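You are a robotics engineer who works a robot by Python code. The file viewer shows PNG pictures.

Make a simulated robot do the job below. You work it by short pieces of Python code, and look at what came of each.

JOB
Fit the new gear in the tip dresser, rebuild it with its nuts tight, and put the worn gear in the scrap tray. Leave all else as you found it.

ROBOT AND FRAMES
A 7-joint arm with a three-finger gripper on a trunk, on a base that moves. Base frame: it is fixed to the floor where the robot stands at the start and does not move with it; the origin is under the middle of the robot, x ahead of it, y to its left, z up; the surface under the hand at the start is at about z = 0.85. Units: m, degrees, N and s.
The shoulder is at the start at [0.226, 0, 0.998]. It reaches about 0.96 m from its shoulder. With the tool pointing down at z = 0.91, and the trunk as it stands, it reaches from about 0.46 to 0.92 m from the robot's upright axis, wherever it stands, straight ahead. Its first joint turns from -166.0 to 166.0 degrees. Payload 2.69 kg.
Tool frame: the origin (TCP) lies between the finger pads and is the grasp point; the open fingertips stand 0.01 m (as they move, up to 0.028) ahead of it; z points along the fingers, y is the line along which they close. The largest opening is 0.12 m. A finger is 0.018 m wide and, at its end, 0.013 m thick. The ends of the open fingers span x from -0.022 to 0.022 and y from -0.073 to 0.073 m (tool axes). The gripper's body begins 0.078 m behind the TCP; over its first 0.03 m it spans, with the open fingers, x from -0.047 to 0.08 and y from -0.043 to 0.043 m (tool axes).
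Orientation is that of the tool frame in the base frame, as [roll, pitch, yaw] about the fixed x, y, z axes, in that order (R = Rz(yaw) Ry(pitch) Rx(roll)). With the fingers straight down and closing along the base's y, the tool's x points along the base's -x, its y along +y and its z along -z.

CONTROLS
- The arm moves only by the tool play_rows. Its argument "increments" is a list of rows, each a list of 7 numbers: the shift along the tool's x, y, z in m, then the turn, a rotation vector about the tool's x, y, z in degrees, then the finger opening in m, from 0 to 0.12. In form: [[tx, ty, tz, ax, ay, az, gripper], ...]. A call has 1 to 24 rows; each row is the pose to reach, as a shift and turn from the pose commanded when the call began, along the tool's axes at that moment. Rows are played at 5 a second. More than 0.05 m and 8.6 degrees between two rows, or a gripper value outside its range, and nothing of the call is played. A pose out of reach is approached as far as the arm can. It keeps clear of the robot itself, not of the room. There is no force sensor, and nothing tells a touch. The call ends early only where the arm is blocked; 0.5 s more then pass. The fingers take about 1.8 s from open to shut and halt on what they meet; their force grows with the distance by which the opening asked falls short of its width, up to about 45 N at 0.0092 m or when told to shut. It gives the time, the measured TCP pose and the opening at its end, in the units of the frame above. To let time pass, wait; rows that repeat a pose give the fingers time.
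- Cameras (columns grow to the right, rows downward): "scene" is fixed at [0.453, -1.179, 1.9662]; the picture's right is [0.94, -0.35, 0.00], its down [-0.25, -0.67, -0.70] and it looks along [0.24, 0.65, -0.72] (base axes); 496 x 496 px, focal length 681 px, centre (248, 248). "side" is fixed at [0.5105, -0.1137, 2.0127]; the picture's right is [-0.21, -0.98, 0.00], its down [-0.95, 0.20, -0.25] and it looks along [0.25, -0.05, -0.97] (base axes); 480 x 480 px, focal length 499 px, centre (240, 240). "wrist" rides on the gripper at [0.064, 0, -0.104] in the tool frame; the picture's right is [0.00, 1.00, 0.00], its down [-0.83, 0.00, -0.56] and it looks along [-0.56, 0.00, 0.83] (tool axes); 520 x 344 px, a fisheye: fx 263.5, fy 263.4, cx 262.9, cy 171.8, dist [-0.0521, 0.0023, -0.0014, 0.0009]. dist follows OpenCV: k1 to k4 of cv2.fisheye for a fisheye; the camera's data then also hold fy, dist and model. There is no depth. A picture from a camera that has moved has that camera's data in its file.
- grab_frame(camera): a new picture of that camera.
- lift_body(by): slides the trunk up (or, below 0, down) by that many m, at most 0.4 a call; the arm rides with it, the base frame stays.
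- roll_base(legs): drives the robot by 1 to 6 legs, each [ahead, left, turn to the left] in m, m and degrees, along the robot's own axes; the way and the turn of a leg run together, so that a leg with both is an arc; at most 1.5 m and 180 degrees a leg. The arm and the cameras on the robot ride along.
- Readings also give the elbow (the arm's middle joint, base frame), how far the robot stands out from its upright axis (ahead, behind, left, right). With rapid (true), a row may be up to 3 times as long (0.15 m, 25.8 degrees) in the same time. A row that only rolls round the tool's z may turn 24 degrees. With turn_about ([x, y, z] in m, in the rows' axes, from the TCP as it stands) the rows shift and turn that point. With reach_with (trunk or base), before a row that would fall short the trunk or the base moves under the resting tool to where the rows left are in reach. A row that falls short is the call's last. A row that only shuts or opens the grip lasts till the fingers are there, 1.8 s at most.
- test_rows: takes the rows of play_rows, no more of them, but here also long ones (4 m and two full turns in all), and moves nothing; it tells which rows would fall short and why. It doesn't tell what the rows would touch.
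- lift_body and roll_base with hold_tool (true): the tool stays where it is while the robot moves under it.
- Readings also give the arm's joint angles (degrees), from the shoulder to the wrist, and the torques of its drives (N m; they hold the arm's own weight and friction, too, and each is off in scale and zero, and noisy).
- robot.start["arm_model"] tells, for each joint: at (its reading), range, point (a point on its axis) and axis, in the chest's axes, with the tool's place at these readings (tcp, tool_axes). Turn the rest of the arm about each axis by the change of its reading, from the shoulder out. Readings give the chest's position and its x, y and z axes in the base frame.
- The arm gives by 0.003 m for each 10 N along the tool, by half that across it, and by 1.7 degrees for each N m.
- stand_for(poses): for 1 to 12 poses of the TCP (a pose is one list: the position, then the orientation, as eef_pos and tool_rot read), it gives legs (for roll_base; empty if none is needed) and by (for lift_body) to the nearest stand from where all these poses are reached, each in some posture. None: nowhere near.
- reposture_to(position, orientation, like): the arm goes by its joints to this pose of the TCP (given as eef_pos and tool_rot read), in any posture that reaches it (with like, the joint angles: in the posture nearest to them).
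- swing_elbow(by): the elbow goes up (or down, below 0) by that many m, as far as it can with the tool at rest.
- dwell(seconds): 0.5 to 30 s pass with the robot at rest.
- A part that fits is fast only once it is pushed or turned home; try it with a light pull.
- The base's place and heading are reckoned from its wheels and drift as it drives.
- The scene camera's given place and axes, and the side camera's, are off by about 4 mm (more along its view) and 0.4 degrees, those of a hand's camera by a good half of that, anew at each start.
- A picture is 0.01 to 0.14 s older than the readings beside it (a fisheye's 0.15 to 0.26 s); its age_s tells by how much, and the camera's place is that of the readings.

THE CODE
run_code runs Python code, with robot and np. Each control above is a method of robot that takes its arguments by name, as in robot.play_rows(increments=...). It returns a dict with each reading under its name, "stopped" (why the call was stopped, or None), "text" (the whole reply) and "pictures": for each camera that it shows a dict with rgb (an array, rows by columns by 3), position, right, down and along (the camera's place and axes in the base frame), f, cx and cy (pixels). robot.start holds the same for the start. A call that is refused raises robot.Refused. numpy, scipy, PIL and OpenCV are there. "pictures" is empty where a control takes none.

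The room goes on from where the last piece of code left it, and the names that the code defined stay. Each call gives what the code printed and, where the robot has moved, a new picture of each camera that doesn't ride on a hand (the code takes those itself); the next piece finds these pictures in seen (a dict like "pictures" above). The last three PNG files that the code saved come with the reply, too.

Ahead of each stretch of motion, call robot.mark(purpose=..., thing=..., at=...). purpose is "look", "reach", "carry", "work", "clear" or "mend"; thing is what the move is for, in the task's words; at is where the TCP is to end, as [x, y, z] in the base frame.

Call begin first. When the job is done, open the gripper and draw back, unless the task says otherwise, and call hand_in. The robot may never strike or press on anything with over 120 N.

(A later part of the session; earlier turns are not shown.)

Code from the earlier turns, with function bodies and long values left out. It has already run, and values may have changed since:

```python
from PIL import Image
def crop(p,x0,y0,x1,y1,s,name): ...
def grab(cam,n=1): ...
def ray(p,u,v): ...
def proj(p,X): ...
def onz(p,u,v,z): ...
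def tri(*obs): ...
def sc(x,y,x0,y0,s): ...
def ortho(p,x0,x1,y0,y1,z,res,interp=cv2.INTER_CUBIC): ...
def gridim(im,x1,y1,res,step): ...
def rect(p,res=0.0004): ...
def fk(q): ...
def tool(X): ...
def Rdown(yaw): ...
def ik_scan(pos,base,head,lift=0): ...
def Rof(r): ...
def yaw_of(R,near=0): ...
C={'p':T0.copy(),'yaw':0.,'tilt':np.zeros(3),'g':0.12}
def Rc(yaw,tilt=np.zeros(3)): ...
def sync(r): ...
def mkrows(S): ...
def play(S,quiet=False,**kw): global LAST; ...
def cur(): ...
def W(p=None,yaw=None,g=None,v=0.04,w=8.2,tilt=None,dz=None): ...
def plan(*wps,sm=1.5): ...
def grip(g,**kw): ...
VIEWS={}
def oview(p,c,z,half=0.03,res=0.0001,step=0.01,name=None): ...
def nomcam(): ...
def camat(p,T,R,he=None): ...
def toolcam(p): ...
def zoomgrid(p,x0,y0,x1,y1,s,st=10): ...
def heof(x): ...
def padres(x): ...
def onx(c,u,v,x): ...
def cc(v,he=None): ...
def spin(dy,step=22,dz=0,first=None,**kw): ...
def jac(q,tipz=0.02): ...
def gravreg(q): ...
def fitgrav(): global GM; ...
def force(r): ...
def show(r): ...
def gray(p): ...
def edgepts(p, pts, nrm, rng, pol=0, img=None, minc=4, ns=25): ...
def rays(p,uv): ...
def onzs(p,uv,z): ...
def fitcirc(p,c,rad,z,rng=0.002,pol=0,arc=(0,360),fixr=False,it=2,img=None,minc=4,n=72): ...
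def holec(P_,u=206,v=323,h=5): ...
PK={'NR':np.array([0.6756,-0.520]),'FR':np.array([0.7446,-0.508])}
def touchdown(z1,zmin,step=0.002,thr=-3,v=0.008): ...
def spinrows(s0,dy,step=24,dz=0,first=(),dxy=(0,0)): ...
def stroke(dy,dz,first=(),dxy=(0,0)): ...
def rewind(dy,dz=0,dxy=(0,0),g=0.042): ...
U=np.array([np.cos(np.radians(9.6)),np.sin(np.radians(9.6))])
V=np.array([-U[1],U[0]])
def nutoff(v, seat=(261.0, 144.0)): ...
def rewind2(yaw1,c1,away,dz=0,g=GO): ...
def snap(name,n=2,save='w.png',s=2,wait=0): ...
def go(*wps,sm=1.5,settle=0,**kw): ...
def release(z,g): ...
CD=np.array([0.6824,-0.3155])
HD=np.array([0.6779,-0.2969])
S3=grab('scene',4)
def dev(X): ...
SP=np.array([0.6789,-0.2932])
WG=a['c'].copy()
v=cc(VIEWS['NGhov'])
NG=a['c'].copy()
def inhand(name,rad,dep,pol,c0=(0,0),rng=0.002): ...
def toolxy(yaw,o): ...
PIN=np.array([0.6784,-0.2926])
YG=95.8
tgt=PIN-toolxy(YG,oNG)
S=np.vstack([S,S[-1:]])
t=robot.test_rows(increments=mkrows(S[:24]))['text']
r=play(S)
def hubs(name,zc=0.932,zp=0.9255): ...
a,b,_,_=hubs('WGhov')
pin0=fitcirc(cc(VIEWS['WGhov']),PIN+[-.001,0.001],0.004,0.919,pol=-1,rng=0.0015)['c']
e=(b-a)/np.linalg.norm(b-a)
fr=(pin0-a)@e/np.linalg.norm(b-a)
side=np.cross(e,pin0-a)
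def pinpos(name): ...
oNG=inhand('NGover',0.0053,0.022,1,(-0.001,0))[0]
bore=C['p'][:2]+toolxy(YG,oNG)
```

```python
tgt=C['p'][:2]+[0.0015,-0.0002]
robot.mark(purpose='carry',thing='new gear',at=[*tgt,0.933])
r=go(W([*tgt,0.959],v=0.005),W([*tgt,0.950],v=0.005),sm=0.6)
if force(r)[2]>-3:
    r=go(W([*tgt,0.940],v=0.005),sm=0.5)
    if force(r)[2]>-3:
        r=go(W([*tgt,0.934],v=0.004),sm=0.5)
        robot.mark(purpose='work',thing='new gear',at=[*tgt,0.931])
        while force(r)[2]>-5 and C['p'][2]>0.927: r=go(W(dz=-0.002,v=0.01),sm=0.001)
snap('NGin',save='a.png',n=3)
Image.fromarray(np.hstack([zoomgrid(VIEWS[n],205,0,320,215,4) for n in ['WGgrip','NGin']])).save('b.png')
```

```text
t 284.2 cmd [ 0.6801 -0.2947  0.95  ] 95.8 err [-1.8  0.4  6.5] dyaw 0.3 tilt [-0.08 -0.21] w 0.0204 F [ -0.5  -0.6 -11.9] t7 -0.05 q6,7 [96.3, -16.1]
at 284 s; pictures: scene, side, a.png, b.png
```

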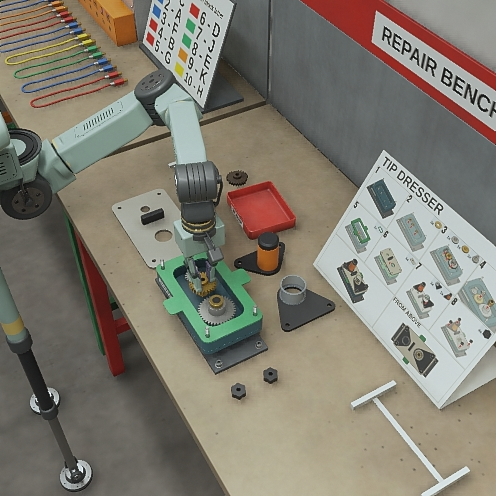

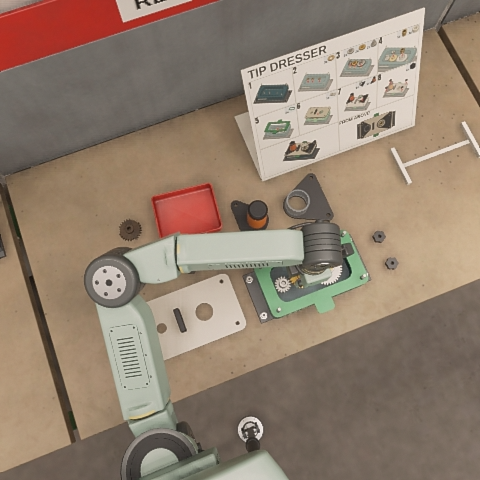

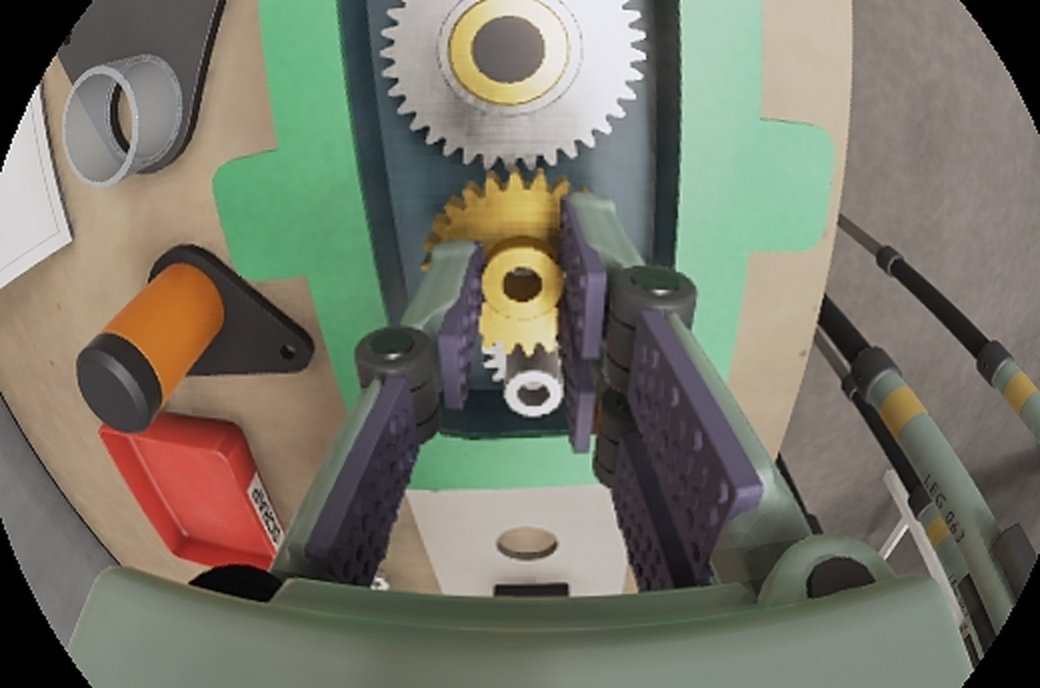

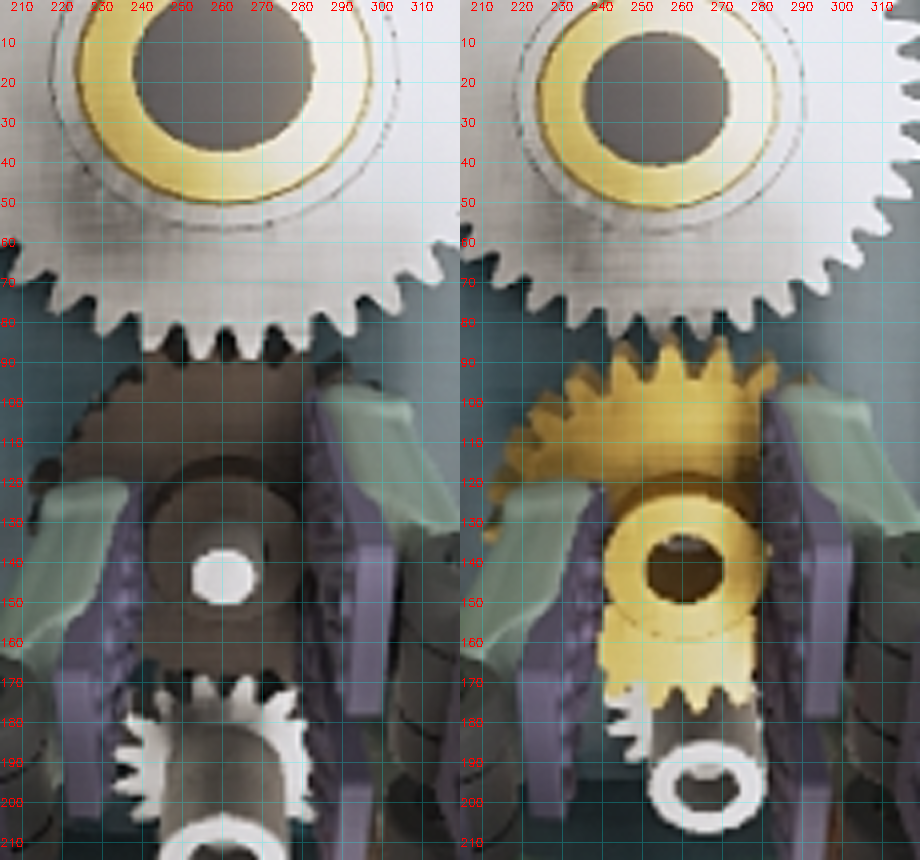

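```python
def pinmiss(name,o):
    p=VIEWS[name];z0=float(p['C']['p'][2]);dz=0.0055 if name=='NGin' else 0.
    for _ in range(3):
        q=dict(p);q['C']=dict(p['C']);q['C']['p']=p['C']['p']+[0,0,dz];VIEWS['_']=q
        a,b,A,B=hubs('_');d=np.linalg.norm(a-b);dz-=(d-0.1047)/0.74
    return (pinpos('_')-p['C']['p'][:2]-toolxy(float(p['C']['yaw']),o))*1000,round(dz,4),round(d,4),A['r'],A['n'],B['n']
oNG=inhand('NGin',0.0053,0.022,1,(-0.001,0))[0];print(oNG)
print('NGin',pinmiss('NGin',oNG));print('NGover',pinmiss('NGover',oNG))
print('WGup0',pinmiss('WGup0',inhand('WGup',0.0053,0.022,1)[0]))
print('SPgrip',inhand('SPgrip',0.011,0.022,-1),pinmiss('SPgrip',inhand('SPgrip',0.011,0.022,-1)[0]))
Image.fromarray(np.hstack([zoomgrid(VIEWS[n],245,125,277,157,15,5) for n in ['NGover','NGin']])).save('b.png')
```

```text
[-0.0019  0.0002]
NGin (array([-0.864, -0.315]), np.float64(0.0037), np.float64(0.1047), np.float64(0.008524322050765813), 72, 62)
NGover (array([ 1.6426, -0.6383]), np.float64(-0.001), np.float64(0.1047), np.float64(0.008502520118300124), 72, 66)
WGup0 (array([ 0.58  , -0.6862]), np.float64(-0.0048), np.float64(0.1049), np.float64(0.00864810576342228), 59, 68)
SPgrip (array([-0.0018,  0.0006]), np.float64(0.011146494981807436), 55, array([261.4001, 141.8362])) (array([ 0.302 , -1.0974]), np.float64(-0.0021), np.float64(0.1048), np.float64(0.008544789360170595), 72, 66)
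at 284 s; pictures: b.png
```

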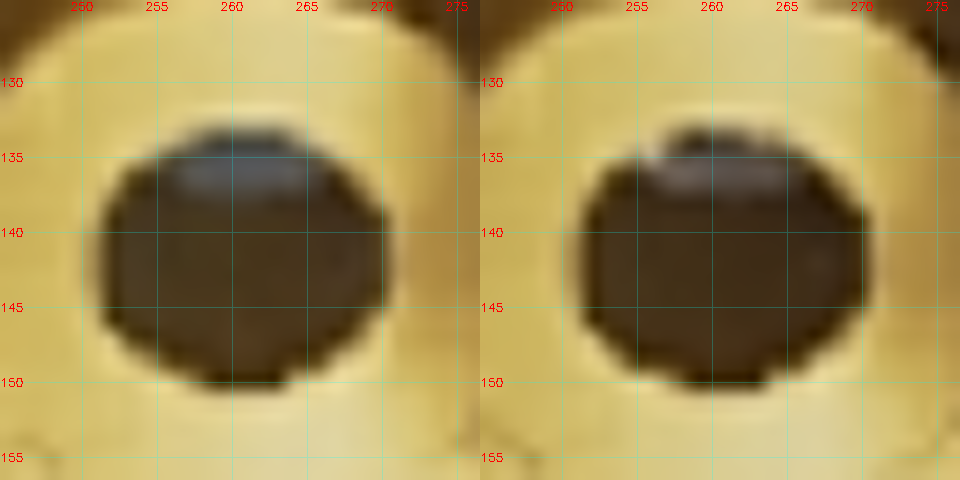

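```python
robot.mark(purpose='mend',thing='new gear',at=[*(tgt+[-0.0012,0.0007]),0.951])
tgt=tgt+[-0.0012,0.0007]
r=go(W([*(tgt+[0.0006,-0.0003]),0.954],v=0.005),W([*tgt,0.954],v=0.001),W([*tgt,0.951],v=0.003),sm=0.001)
snap('NGin2',save=None,n=3);print(pinmiss('NGin2',oNG))
Image.fromarray(np.hstack([zoomgrid(VIEWS[n],245,125,277,157,15,5) for n in ['NGin','NGin2']])).save('b.png')
```

```text
t 285.2 cmd [ 0.6789 -0.294   0.951 ] 95.8 err [ 0.5  0.7 -1.8] dyaw 0.3 tilt [-0.2  -0.02] w 0.0204 F [-1.2 -2.1  1.4] t7 0.0 q6,7 [96.0, -16.4] 
(array([ 0.1217, -1.2864]), np.float64(-0.0015), np.float64(0.1047), np.float64(0.008566719685479455), 72, 70)
at 285 s; pictures: scene, side, b.png
```

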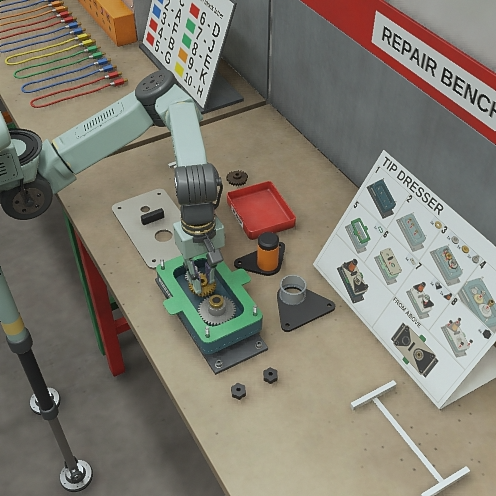

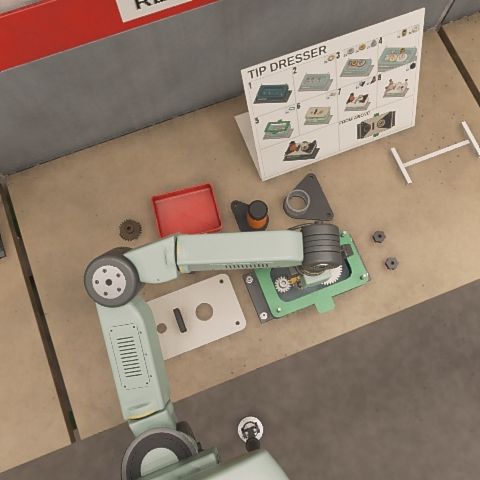

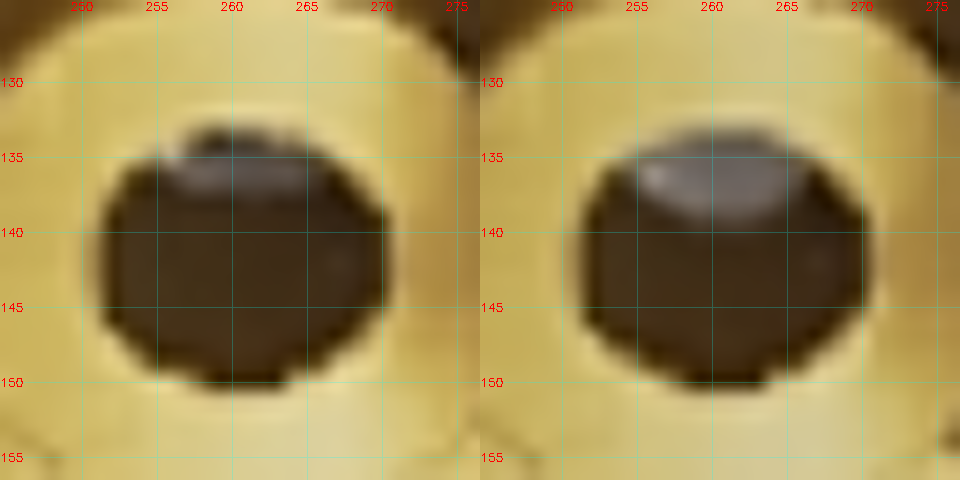

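```python
tgt=tgt+[0.0003,0.0005]
robot.mark(purpose='work',thing='new gear',at=[*tgt,0.931])
r=go(W([*tgt,0.9365],v=0.005),sm=0.5)
if force(r)[2]>-3:
    r=go(W([*tgt,0.932],v=0.003),sm=0.3)
    while force(r)[2]>-6 and C['p'][2]>0.927: r=go(W(dz=-0.002,v=0.01),sm=0.001)
snap('NGin3',save='a.png',n=3);print(pinmiss('NGin3',oNG))
Image.fromarray(np.hstack([zoomgrid(VIEWS[n],205,0,320,215,4) for n in ['WGgrip','NGin3']])).save('b.png')
```

```text
t 286.3 cmd [ 0.6792 -0.2935  0.9365] 95.8 err [-0.3  0.9  0.9] dyaw 0.3 tilt [-0.19 -0.12] w 0.0204 F [-0.3 -0.4  0.5] t7 -0.02 q6,7 [94.7, -16.7] 
t 286.9 cmd [ 0.6792 -0.2935  0.932 ] 95.8 err [-0.3  0.8  3.9] dyaw 0.3 tilt [-0.19 -0.12] w 0.0204 F [-0.3 -0.9 -1.4] t7 -0.05 q6,7 [94.4, -16.8] 
t 287.3 cmd [ 0.6792 -0.2935  0.93  ] 95.8 err [-0.5  0.5  5.9] dyaw 0.1 tilt [ 0.11 -0.09] w 0.0204 F [-1.  -0.4 -7.3] t7 0.03 q6,7 [94.4, -16.9] 
(array([ 0.0413, -1.0494]), np.float64(0.001), np.float64(0.1046), np.float64(0.00859172703414771), 72, 63)
at 287 s; pictures: scene, side, a.png, b.png
```

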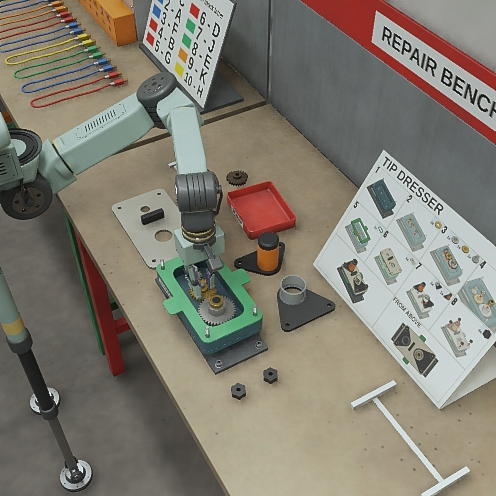

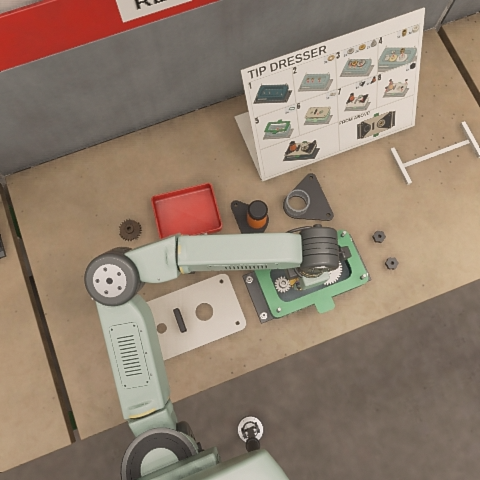

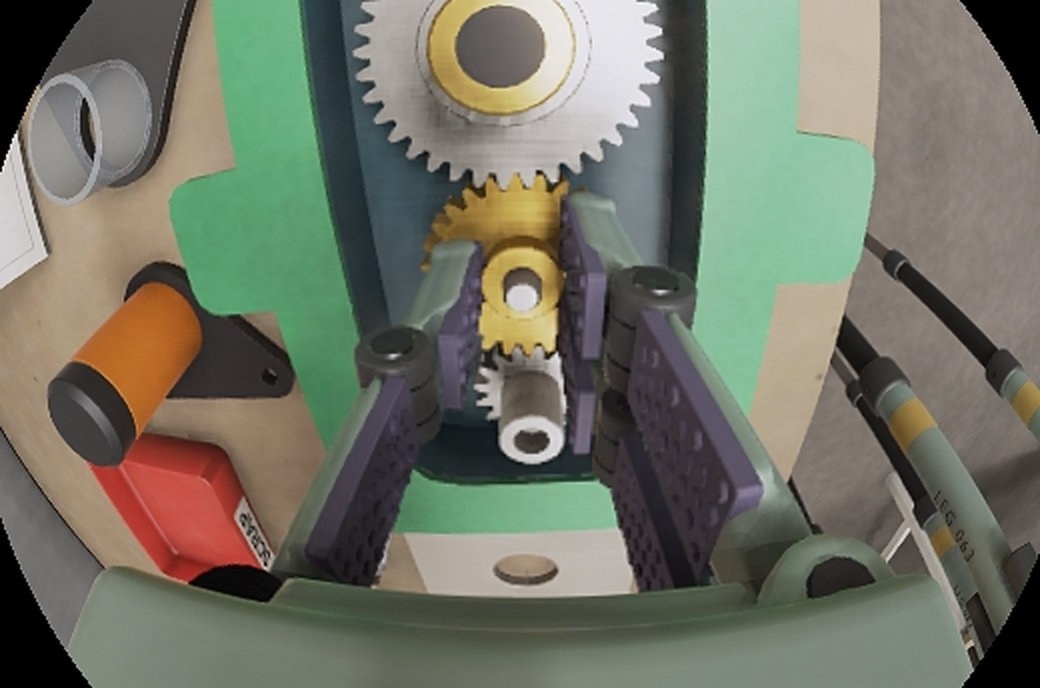

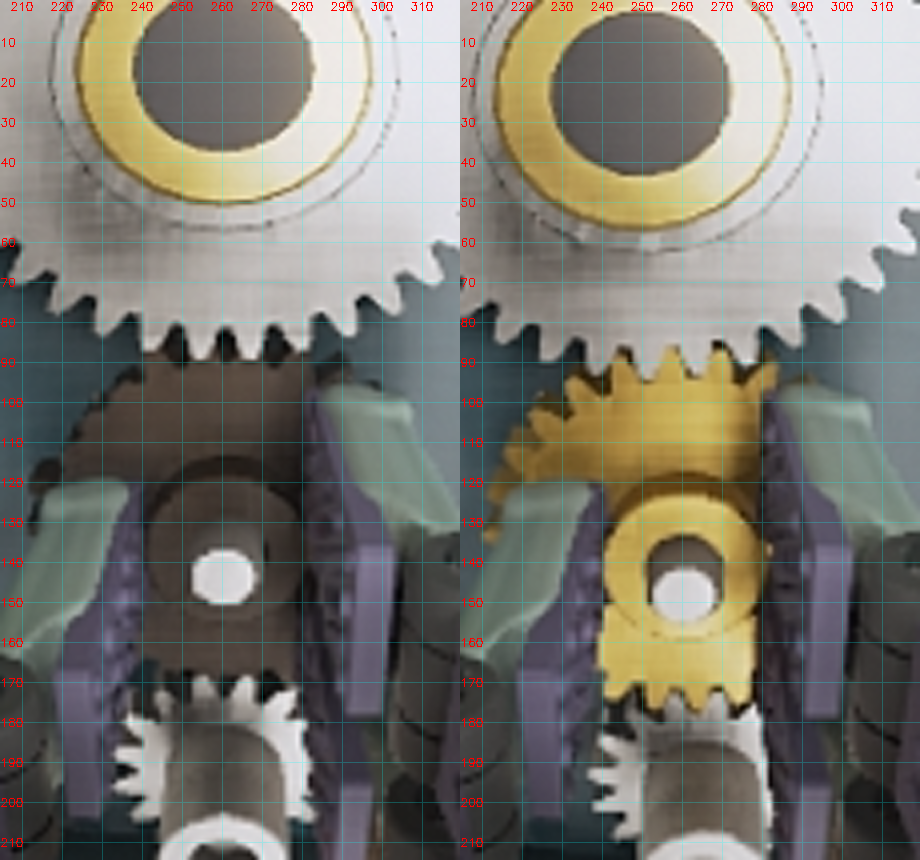

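```python
robot.mark(purpose='clear',thing='new gear',at=[*tgt,0.99])
release(0.9325,0.034);snap('NGdone',save=None)
robot.mark(purpose='reach',thing='spacer',at=[*PK['SP'],0.8785])
r=go(W([*tgt,0.955],v=0.02),W([*(SP+0.005*V),1.0],v=0.03),W([*(SP+0.12*V+0.055*U),1.0],99.6),W([*PK['SP'],0.94]),W([*PK['SP'],0.897],v=0.025),settle=1)
v=cc(snap('SPhov2',save='a.png',n=3))
a=fitcirc(v,PK['SP'],0.011,0.8565,pol=-1,rng=0.003,it=3);print(a['c'],a['r'],a['n'],a['c']-PK['SP'])
oview(v,PK['SP'],0.8565,half=0.025,name='b.png')
crop(grab('scene',3),165,250,245,330,10,'c.png')
```

```text
t 291.4 cmd [0.7641 0.0107 0.897 ] 99.6 err [-0.1  0.4  1.1] dyaw -0.1 tilt [-0.1  -0.02] w 0.034 F [ 0.1 -0.3  0.6] t7 -0.05 q6,7 [97.6, 13.4] 
[0.7633 0.0113] 0.010962147030081894 62 [-0.0009  0.0006]
at 291 s; pictures: scene, side, a.png, b.png, c.png
```

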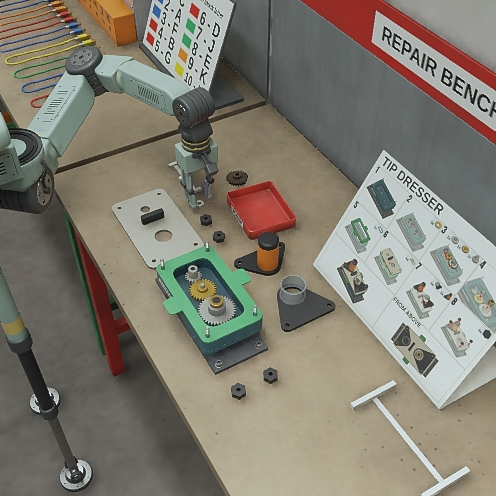

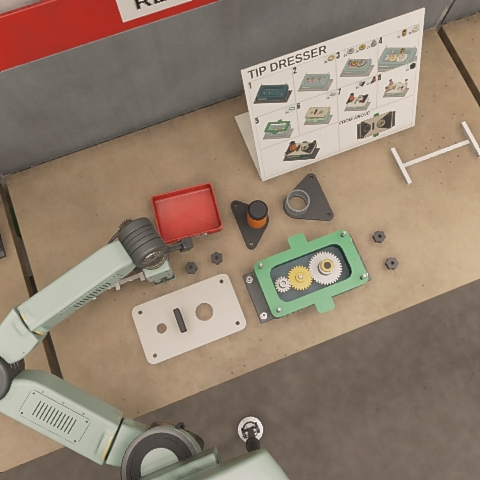

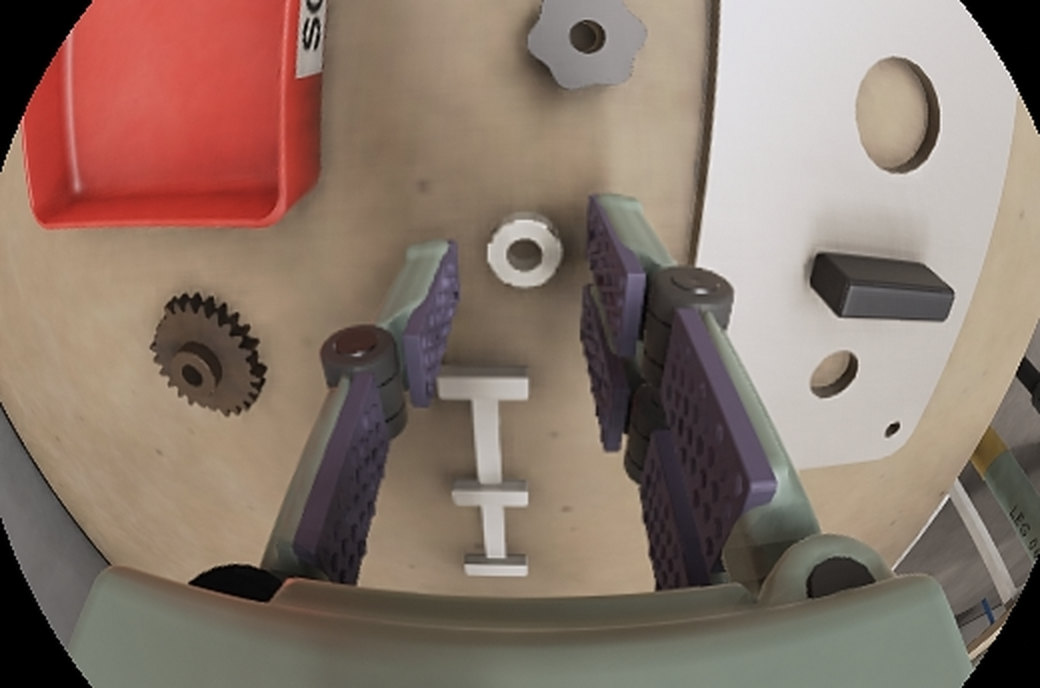

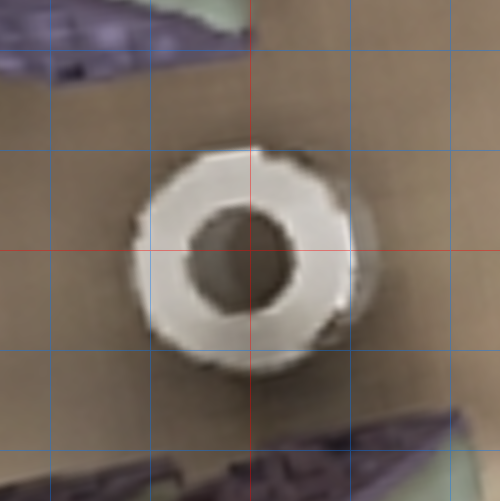

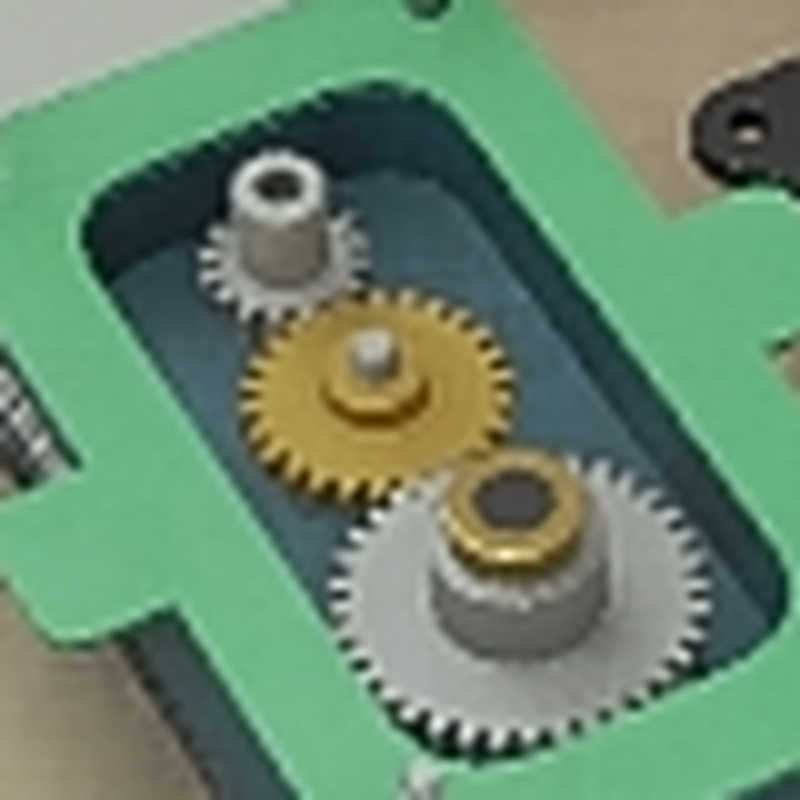

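```python
c=a['c'].copy()
r=go(W([*c,0.8786],v=0.008),sm=1.0)
r=grip(0.0155)
snap('SPgrip2',save=None,n=3);oSP=inhand('SPgrip2',0.011,0.022,-1)[0];print(oSP,inhand('SPgrip2',0.0053,0.022,1))
PIN=np.array([0.6792,-0.2935])+toolxy(YG,oNG);tgt=PIN-toolxy(99.6,oSP);print(tgt)
robot.mark(purpose='carry',thing='spacer',at=[*tgt,0.941])
r=go(W([*c,0.94],v=0.03),W([*(SP+0.12*V+0.055*U),1.003]),W([*(tgt+0.005*V),1.003]),W([*tgt,0.962],v=0.022),W([*tgt,0.951],v=0.007),settle=1)
snap('SPover',save='a.png',n=3);oSP=inhand('SPover',0.011,0.022,-1)[0];print(oSP,pinmiss('SPover',oSP))
Image.fromarray(zoomgrid(VIEWS['SPover'],230,105,295,170,12,5)).save('b.png')
```

```text
t 292.7 cmd [0.7633 0.0113 0.8786] 99.6 err [0.  1.  1.2] dyaw -0.1 tilt [-0.1  -0.02] w 0.034 F [-0.4 -0.2  0.2] t7 -0.01 q6,7 [96.2, 13.1] 
t 293.7 cmd [0.7633 0.0113 0.8786] 99.6 err [-0.2 -1.1  2.4] dyaw -0.1 tilt [-0.1  -0.02] w 0.0209 F [-0.3 -0.1  0. ] t7 0.01 q6,7 [96.3, 13.1] 
[-0.0007  0.0007] (array([-0.0011,  0.0006]), np.float64(0.005356438322101481), 67, array([261.4066, 140.6411]))
[ 0.6796 -0.2922]
t 297.2 cmd [ 0.6796 -0.2922  0.951 ] 99.6 err [-0.3  1.8  1.9] dyaw -0.1 tilt [-0.1  -0.02] w 0.0209 F [ 0.1 -0.3 -1.5] t7 0.03 q6,7 [95.5, -19.6] 
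[-0.001   0.0004] (array([-0.6602, -2.2481]), np.float64(0.0002), np.float64(0.1047), np.float64(0.00855463945318753), 72, 72)
at 297 s; pictures: scene, side, a.png, b.png
```

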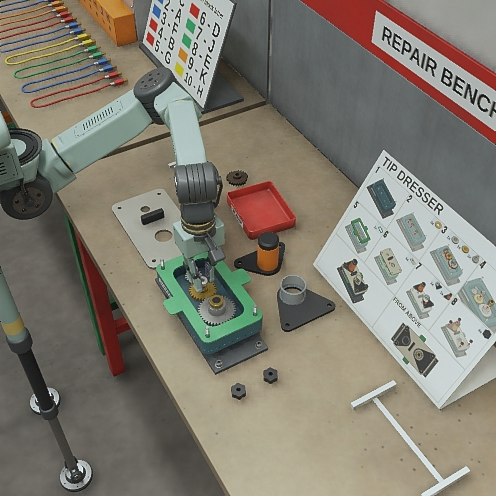

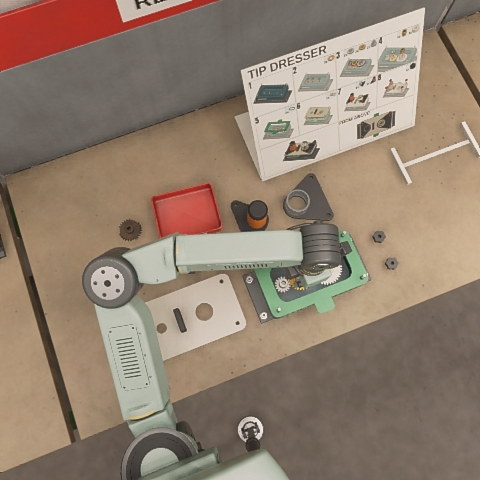

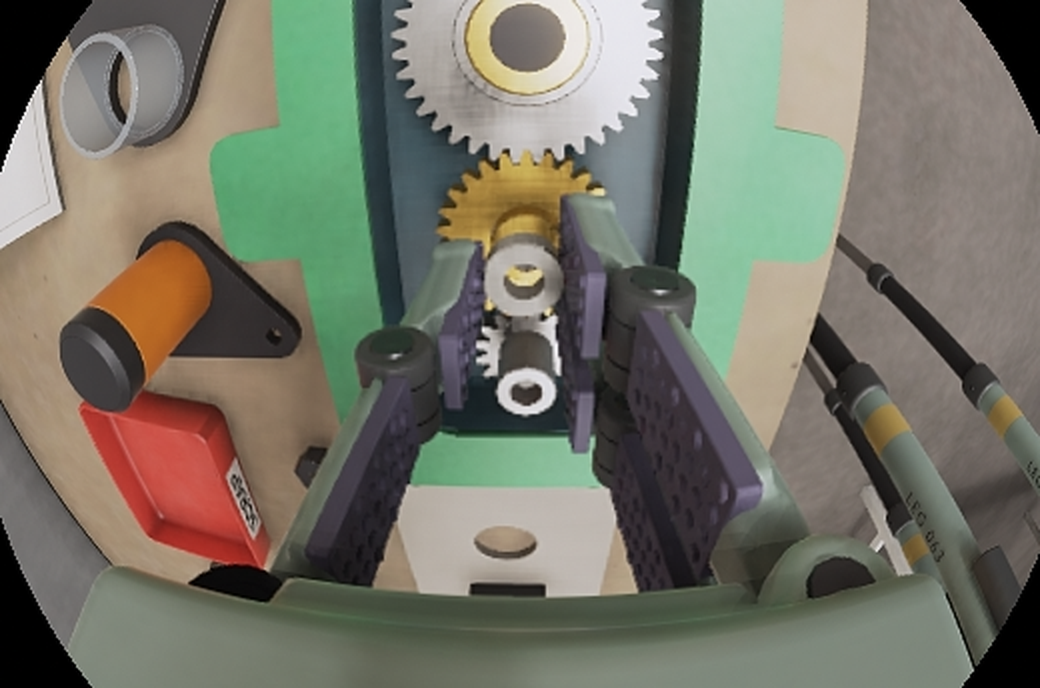

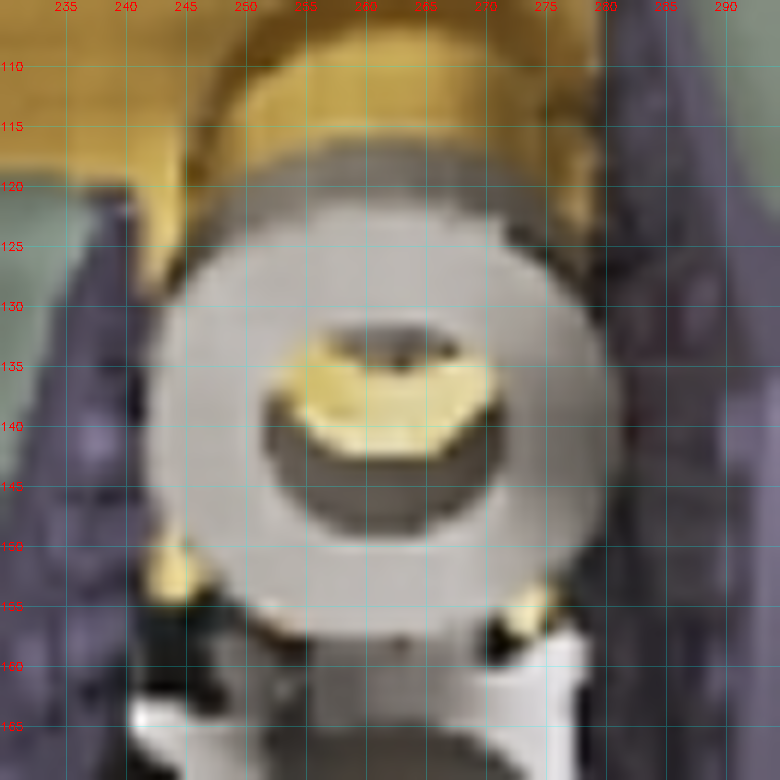

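```python
tgt=C['p'][:2]+[-0.0007,-0.0012]
r=go(W([*tgt,0.950],v=0.002),W([*tgt,0.9445],v=0.004),sm=0.001)
snap('SPin0',save=None,n=3);print(pinmiss('SPin0',oSP))
if force(r)[2]>-3.5:
    robot.mark(purpose='work',thing='spacer',at=[*tgt,0.939])
    r=go(W([*tgt,0.939],v=0.003),sm=0.3)
    while force(r)[2]>-4 and C['p'][2]>0.936: r=go(W(dz=-0.0015,v=0.01),sm=0.001)
snap('SPin',save=None,n=3);print(pinmiss('SPin',oSP))
Image.fromarray(np.hstack([zoomgrid(VIEWS[n],225,100,300,175,6,5) for n in ['SPgrip','SPin']])).save('b.png')
```

```text
t 298.3 cmd [ 0.6789 -0.2934  0.9445] 99.6 err [0.6 1.6 0.5] dyaw -0.1 tilt [-0.1  -0.02] w 0.0209 F [-0.2 -0.2 -0.4] t7 0.02 q6,7 [94.8, -19.9] 
(array([ 0.264 , -0.9682]), np.float64(-0.0017), np.float64(0.1047), np.float64(0.008573622520931991), 72, 67)
t 299.0 cmd [ 0.6789 -0.2934  0.939 ] 99.6 err [-0.2  1.3  4.7] dyaw -0.1 tilt [0. 0.] w 0.0209 F [ -0.6  -0.8 -10.2] t7 -0.07 q6,7 [94.6, -19.9] 
(array([ 0.3283, -1.0325]), np.float64(0.0021), np.float64(0.1046), np.float64(0.008600741333404613), 72, 69)
at 299 s; pictures: scene, side, b.png
```

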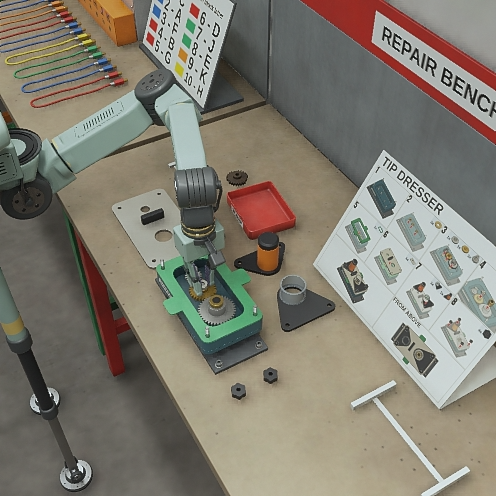

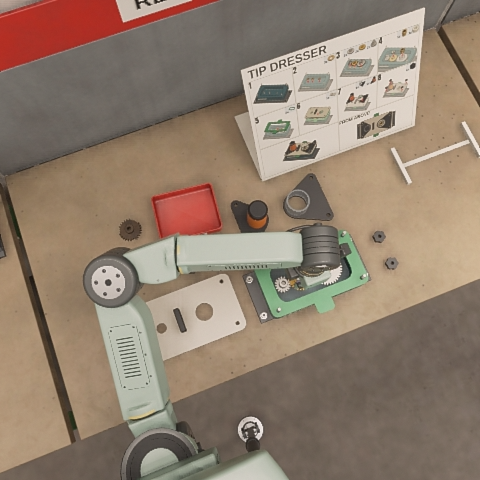

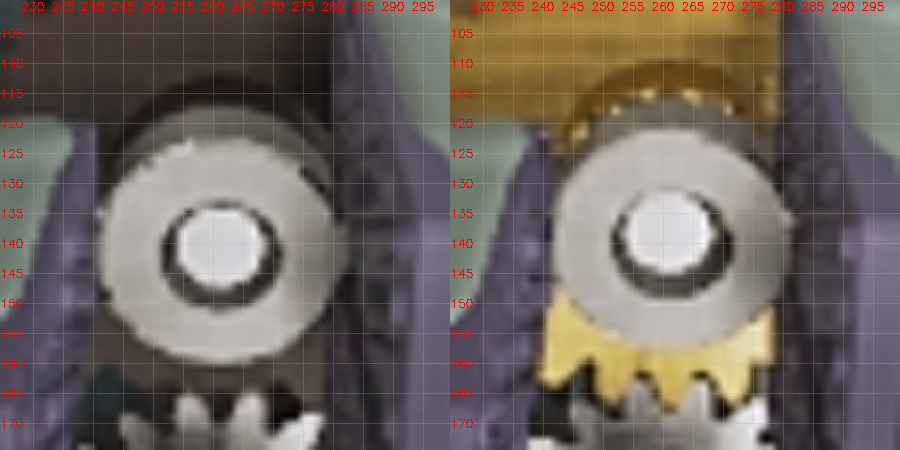

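```python
robot.mark(purpose='clear',thing='spacer',at=[*tgt,0.99])
release(0.942,0.034);snap('SPdone',save=None,n=3)
Image.fromarray(np.hstack([zoomgrid(VIEWS[n],215,70,310,190,5,5) for n in ['SPat','SPdone']])).save('b.png')
robot.mark(purpose='reach',thing='cover handle',at=[*PK['HD'],0.893])
r=go(W([*tgt,0.96],v=0.02),W([*(SP+0.01*V),1.0],95,v=0.03),W([0.655,-0.10,1.0],40),W([*PK['HD'],0.945],9.6),W([*PK['HD'],0.92],v=0.016),settle=1)
v=cc(snap('HDhov2',save='a.png',n=3))
S5=grab('scene',4)
Image.fromarray(np.hstack([zoomgrid(P_,178,260,240,325,9,10) for P_ in (S3,S5)])).save('c.png')
```

```text
t 303.4 cmd [ 0.6414 -0.009   0.92  ] 9.6 err [-2.   0.5 -0.2] dyaw -0.1 tilt [ 0.03 -0.2 ] w 0.0338 F [-0.2 -0.  -1.2] t7 -0.01 q6,7 [97.5, 87.7]
at 303 s; pictures: scene, side, b.png, a.png, c.png
```

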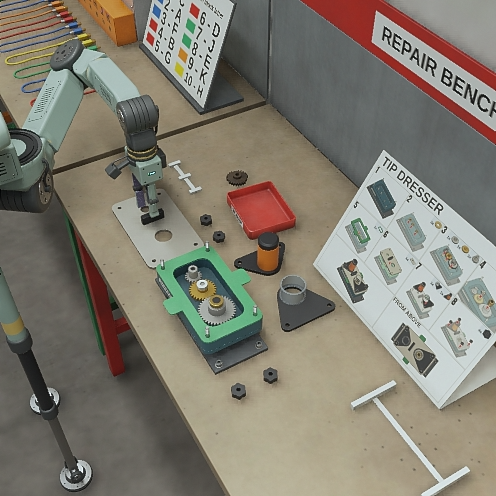

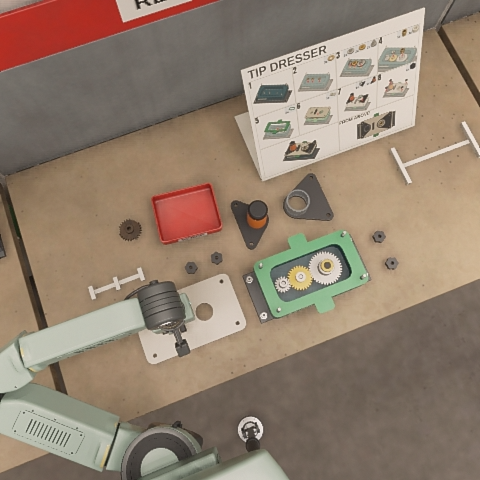

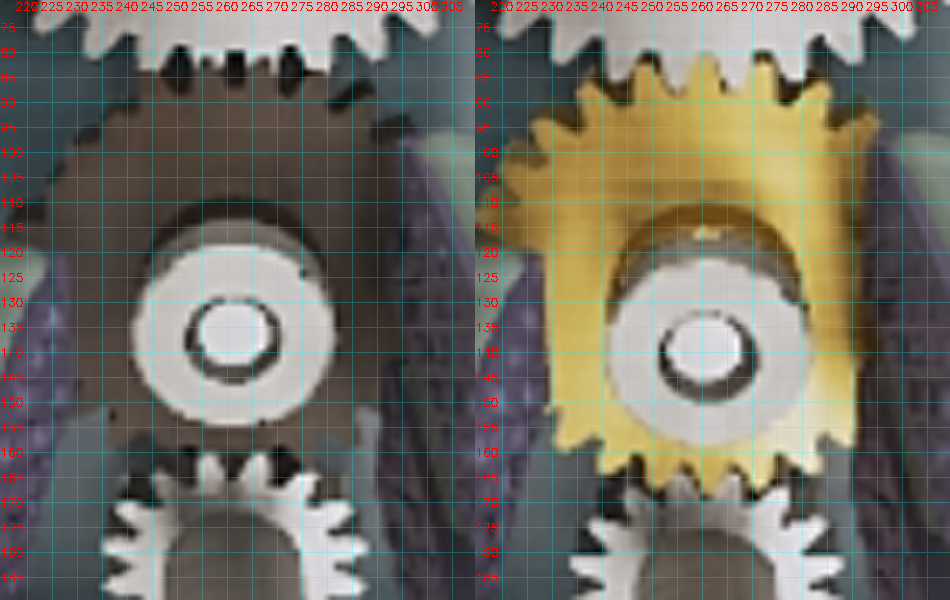

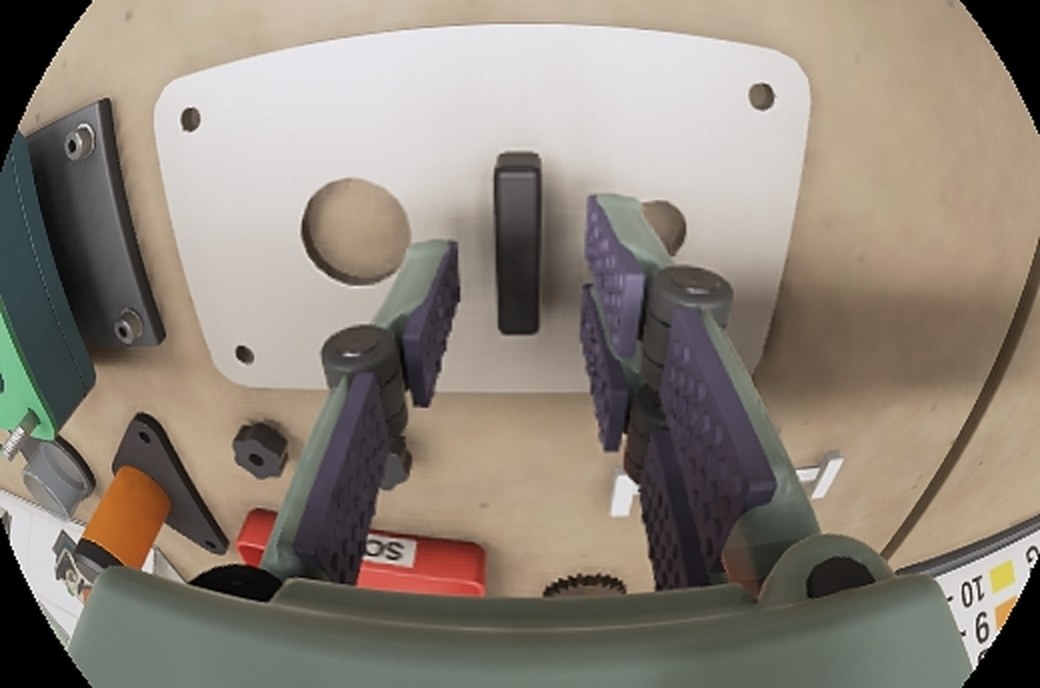

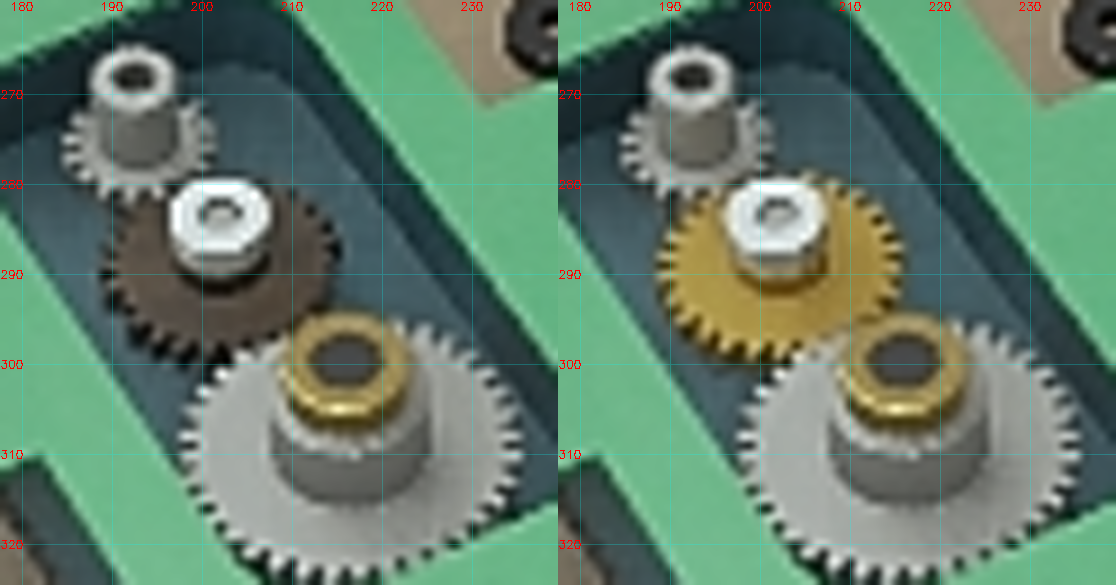

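```python
def holes_inhand(name,guess,dep,rad=0.0048,pol=1):
    out=[]
    for g in guess:
        p=VIEWS[name];v=camat(p,np.array([0,0,1.]),Rdown(180));c0=onz(v,*g,1-dep)[:2]
        a=fitcirc(v,c0,rad,1-dep,pol=pol,rng=0.003,it=3);out.append([a['c'][0],-a['c'][1],a['r'],a['n']])
    return np.array(out)
HG=[(75,65.5),(400.5,53.5),(109.5,194.5),(370.5,197.5)]
H0=holes_inhand('HDup',HG,0.0345);print(H0,np.linalg.norm(H0[0,:2]-H0[1,:2]),np.linalg.norm(H0[0,:2]-H0[2,:2]))
v=cc(VIEWS['HDhov2'])
hs=np.array([fitcirc(v,onz(v,*g,0.8595),0.0048,0.8595,pol=1,rng=0.003,it=3)['c'] for g in [(95,59.5),(381,48),(122,177)]])
cpos=np.mean([hs[i]-toolxy(9.6,H0[i,:2]) for i in range(3)],0);print(np.linalg.norm(hs[0]-hs[1]),[hs[i]-toolxy(9.6,H0[i,:2]) for i in range(3)],cpos-PK['HD'])
c=PK['HD']+np.clip(cpos-PK['HD'],-0.002,0.002)
r=go(W([*c,0.8935],v=0.011),sm=1.0)
r=grip(0)
snap('HDgrip2',save='a.png',n=3)
H1=holes_inhand('HDgrip2',HG,0.0345);print(H1,(H1-H0)[:,:2]*1000)
```

```text
[[ 0.0513 -0.1193  0.0047 72.    ]
 [ 0.0524  0.08    0.005  72.    ]
 [-0.0509 -0.1178  0.0045 66.    ]
 [-0.051   0.0798  0.0048 66.    ]] 0.1993316231649861 0.10222631291593974
0.198515458476201 [array([ 0.6427, -0.0093]), array([ 0.642 , -0.0103]), array([ 0.6423, -0.009 ])] [ 0.001  -0.0006]
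t 304.5 cmd [ 0.6423 -0.0095  0.8935] 9.6 err [-1.2  0.8  2.5] dyaw -0.1 tilt [-0.07 -0.21] w 0.0338 F [-0.   0.1 -1.2] t7 -0.08 q6,7 [95.1, 87.5] 
t 305.7 cmd [ 0.6423 -0.0095  0.8935] 9.6 err [-1.3  1.2  2.5] dyaw -0.1 tilt [-0.08 -0.12] w 0.0142 F [-0.5 -1.3  1.4] t7 0.15 q6,7 [95.1, 87.4] 
[[ 0.0519 -0.119   0.0048 72.    ]
 [ 0.0529  0.0799  0.0049 72.    ]
 [-0.05   -0.1177  0.0046 68.    ]
 [-0.0502  0.0801  0.0046 69.    ]] [[ 0.5984  0.3327]
 [ 0.5312 -0.0596]
 [ 0.8825  0.1111]
 [ 0.7127  0.2523]]
at 306 s; pictures: scene, side, a.png
```

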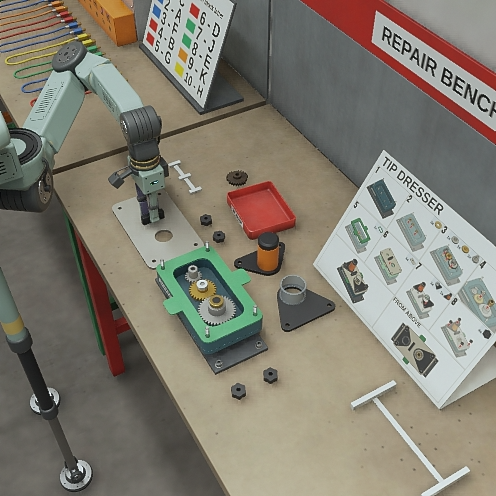

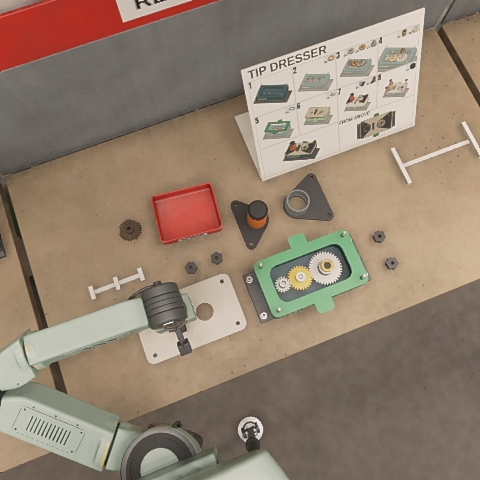

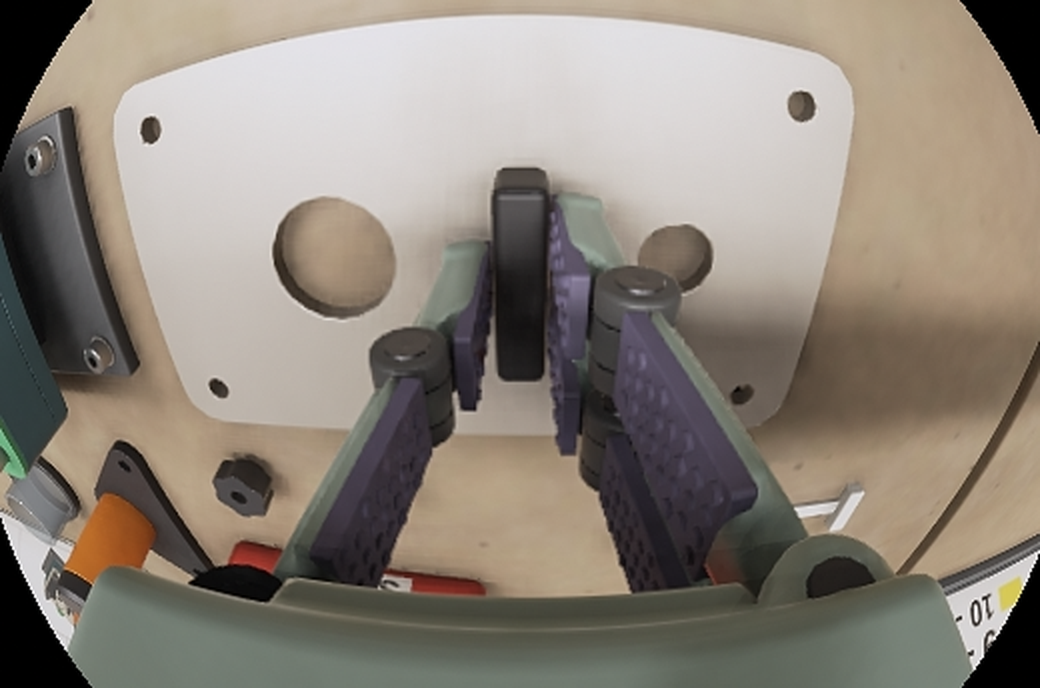

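```python
dH=(H1-H0)[:,:2].mean(0);tgt=HD-toolxy(9.6,dH);print(tgt)
robot.mark(purpose='carry',thing='cover',at=[*tgt,0.969])
S=plan(W([*C['p'][:2],0.92],v=0.015),W([*C['p'][:2],0.99],v=0.03),W([*(PK['HD']-0.02*V),1.014],v=0.03),W([*(tgt+0.015*V),1.014],v=0.036),W([*tgt,1.01],v=0.012),W([*tgt,0.998],v=0.007))
S=np.vstack([S,S[-1:]]);print(len(S));r=play(S)
snap('HDover',save='a.png',n=4)
H2=holes_inhand('HDover',HG,0.0345);print((H2-H0)[:,:2]*1000)
Image.fromarray(np.hstack([zoomgrid(VIEWS['HDover'],int(g[0])-14,int(g[1])-14,int(g[0])+14,int(g[1])+14,10,5) for g in HG])).save('b.png')
crop(grab('scene',4),140,220,280,370,6,'c.png')
```

```text
[ 0.6786 -0.2969]
18
t 309.4 cmd [ 0.6786 -0.2969  0.998 ] 9.6 err [ 0.5  0.  -0.1] dyaw -0.0 tilt [-0.1  -0.02] w 0.0142 F [-0.2 -0.3  6.1] t7 0.02 q6,7 [99.0, 72.0] 
[[0.6787 0.6673]
 [0.4954 0.0671]
 [1.1294 0.6294]
 [0.5735 0.1455]]
at 309 s; pictures: scene, side, a.png, b.png, c.png
```

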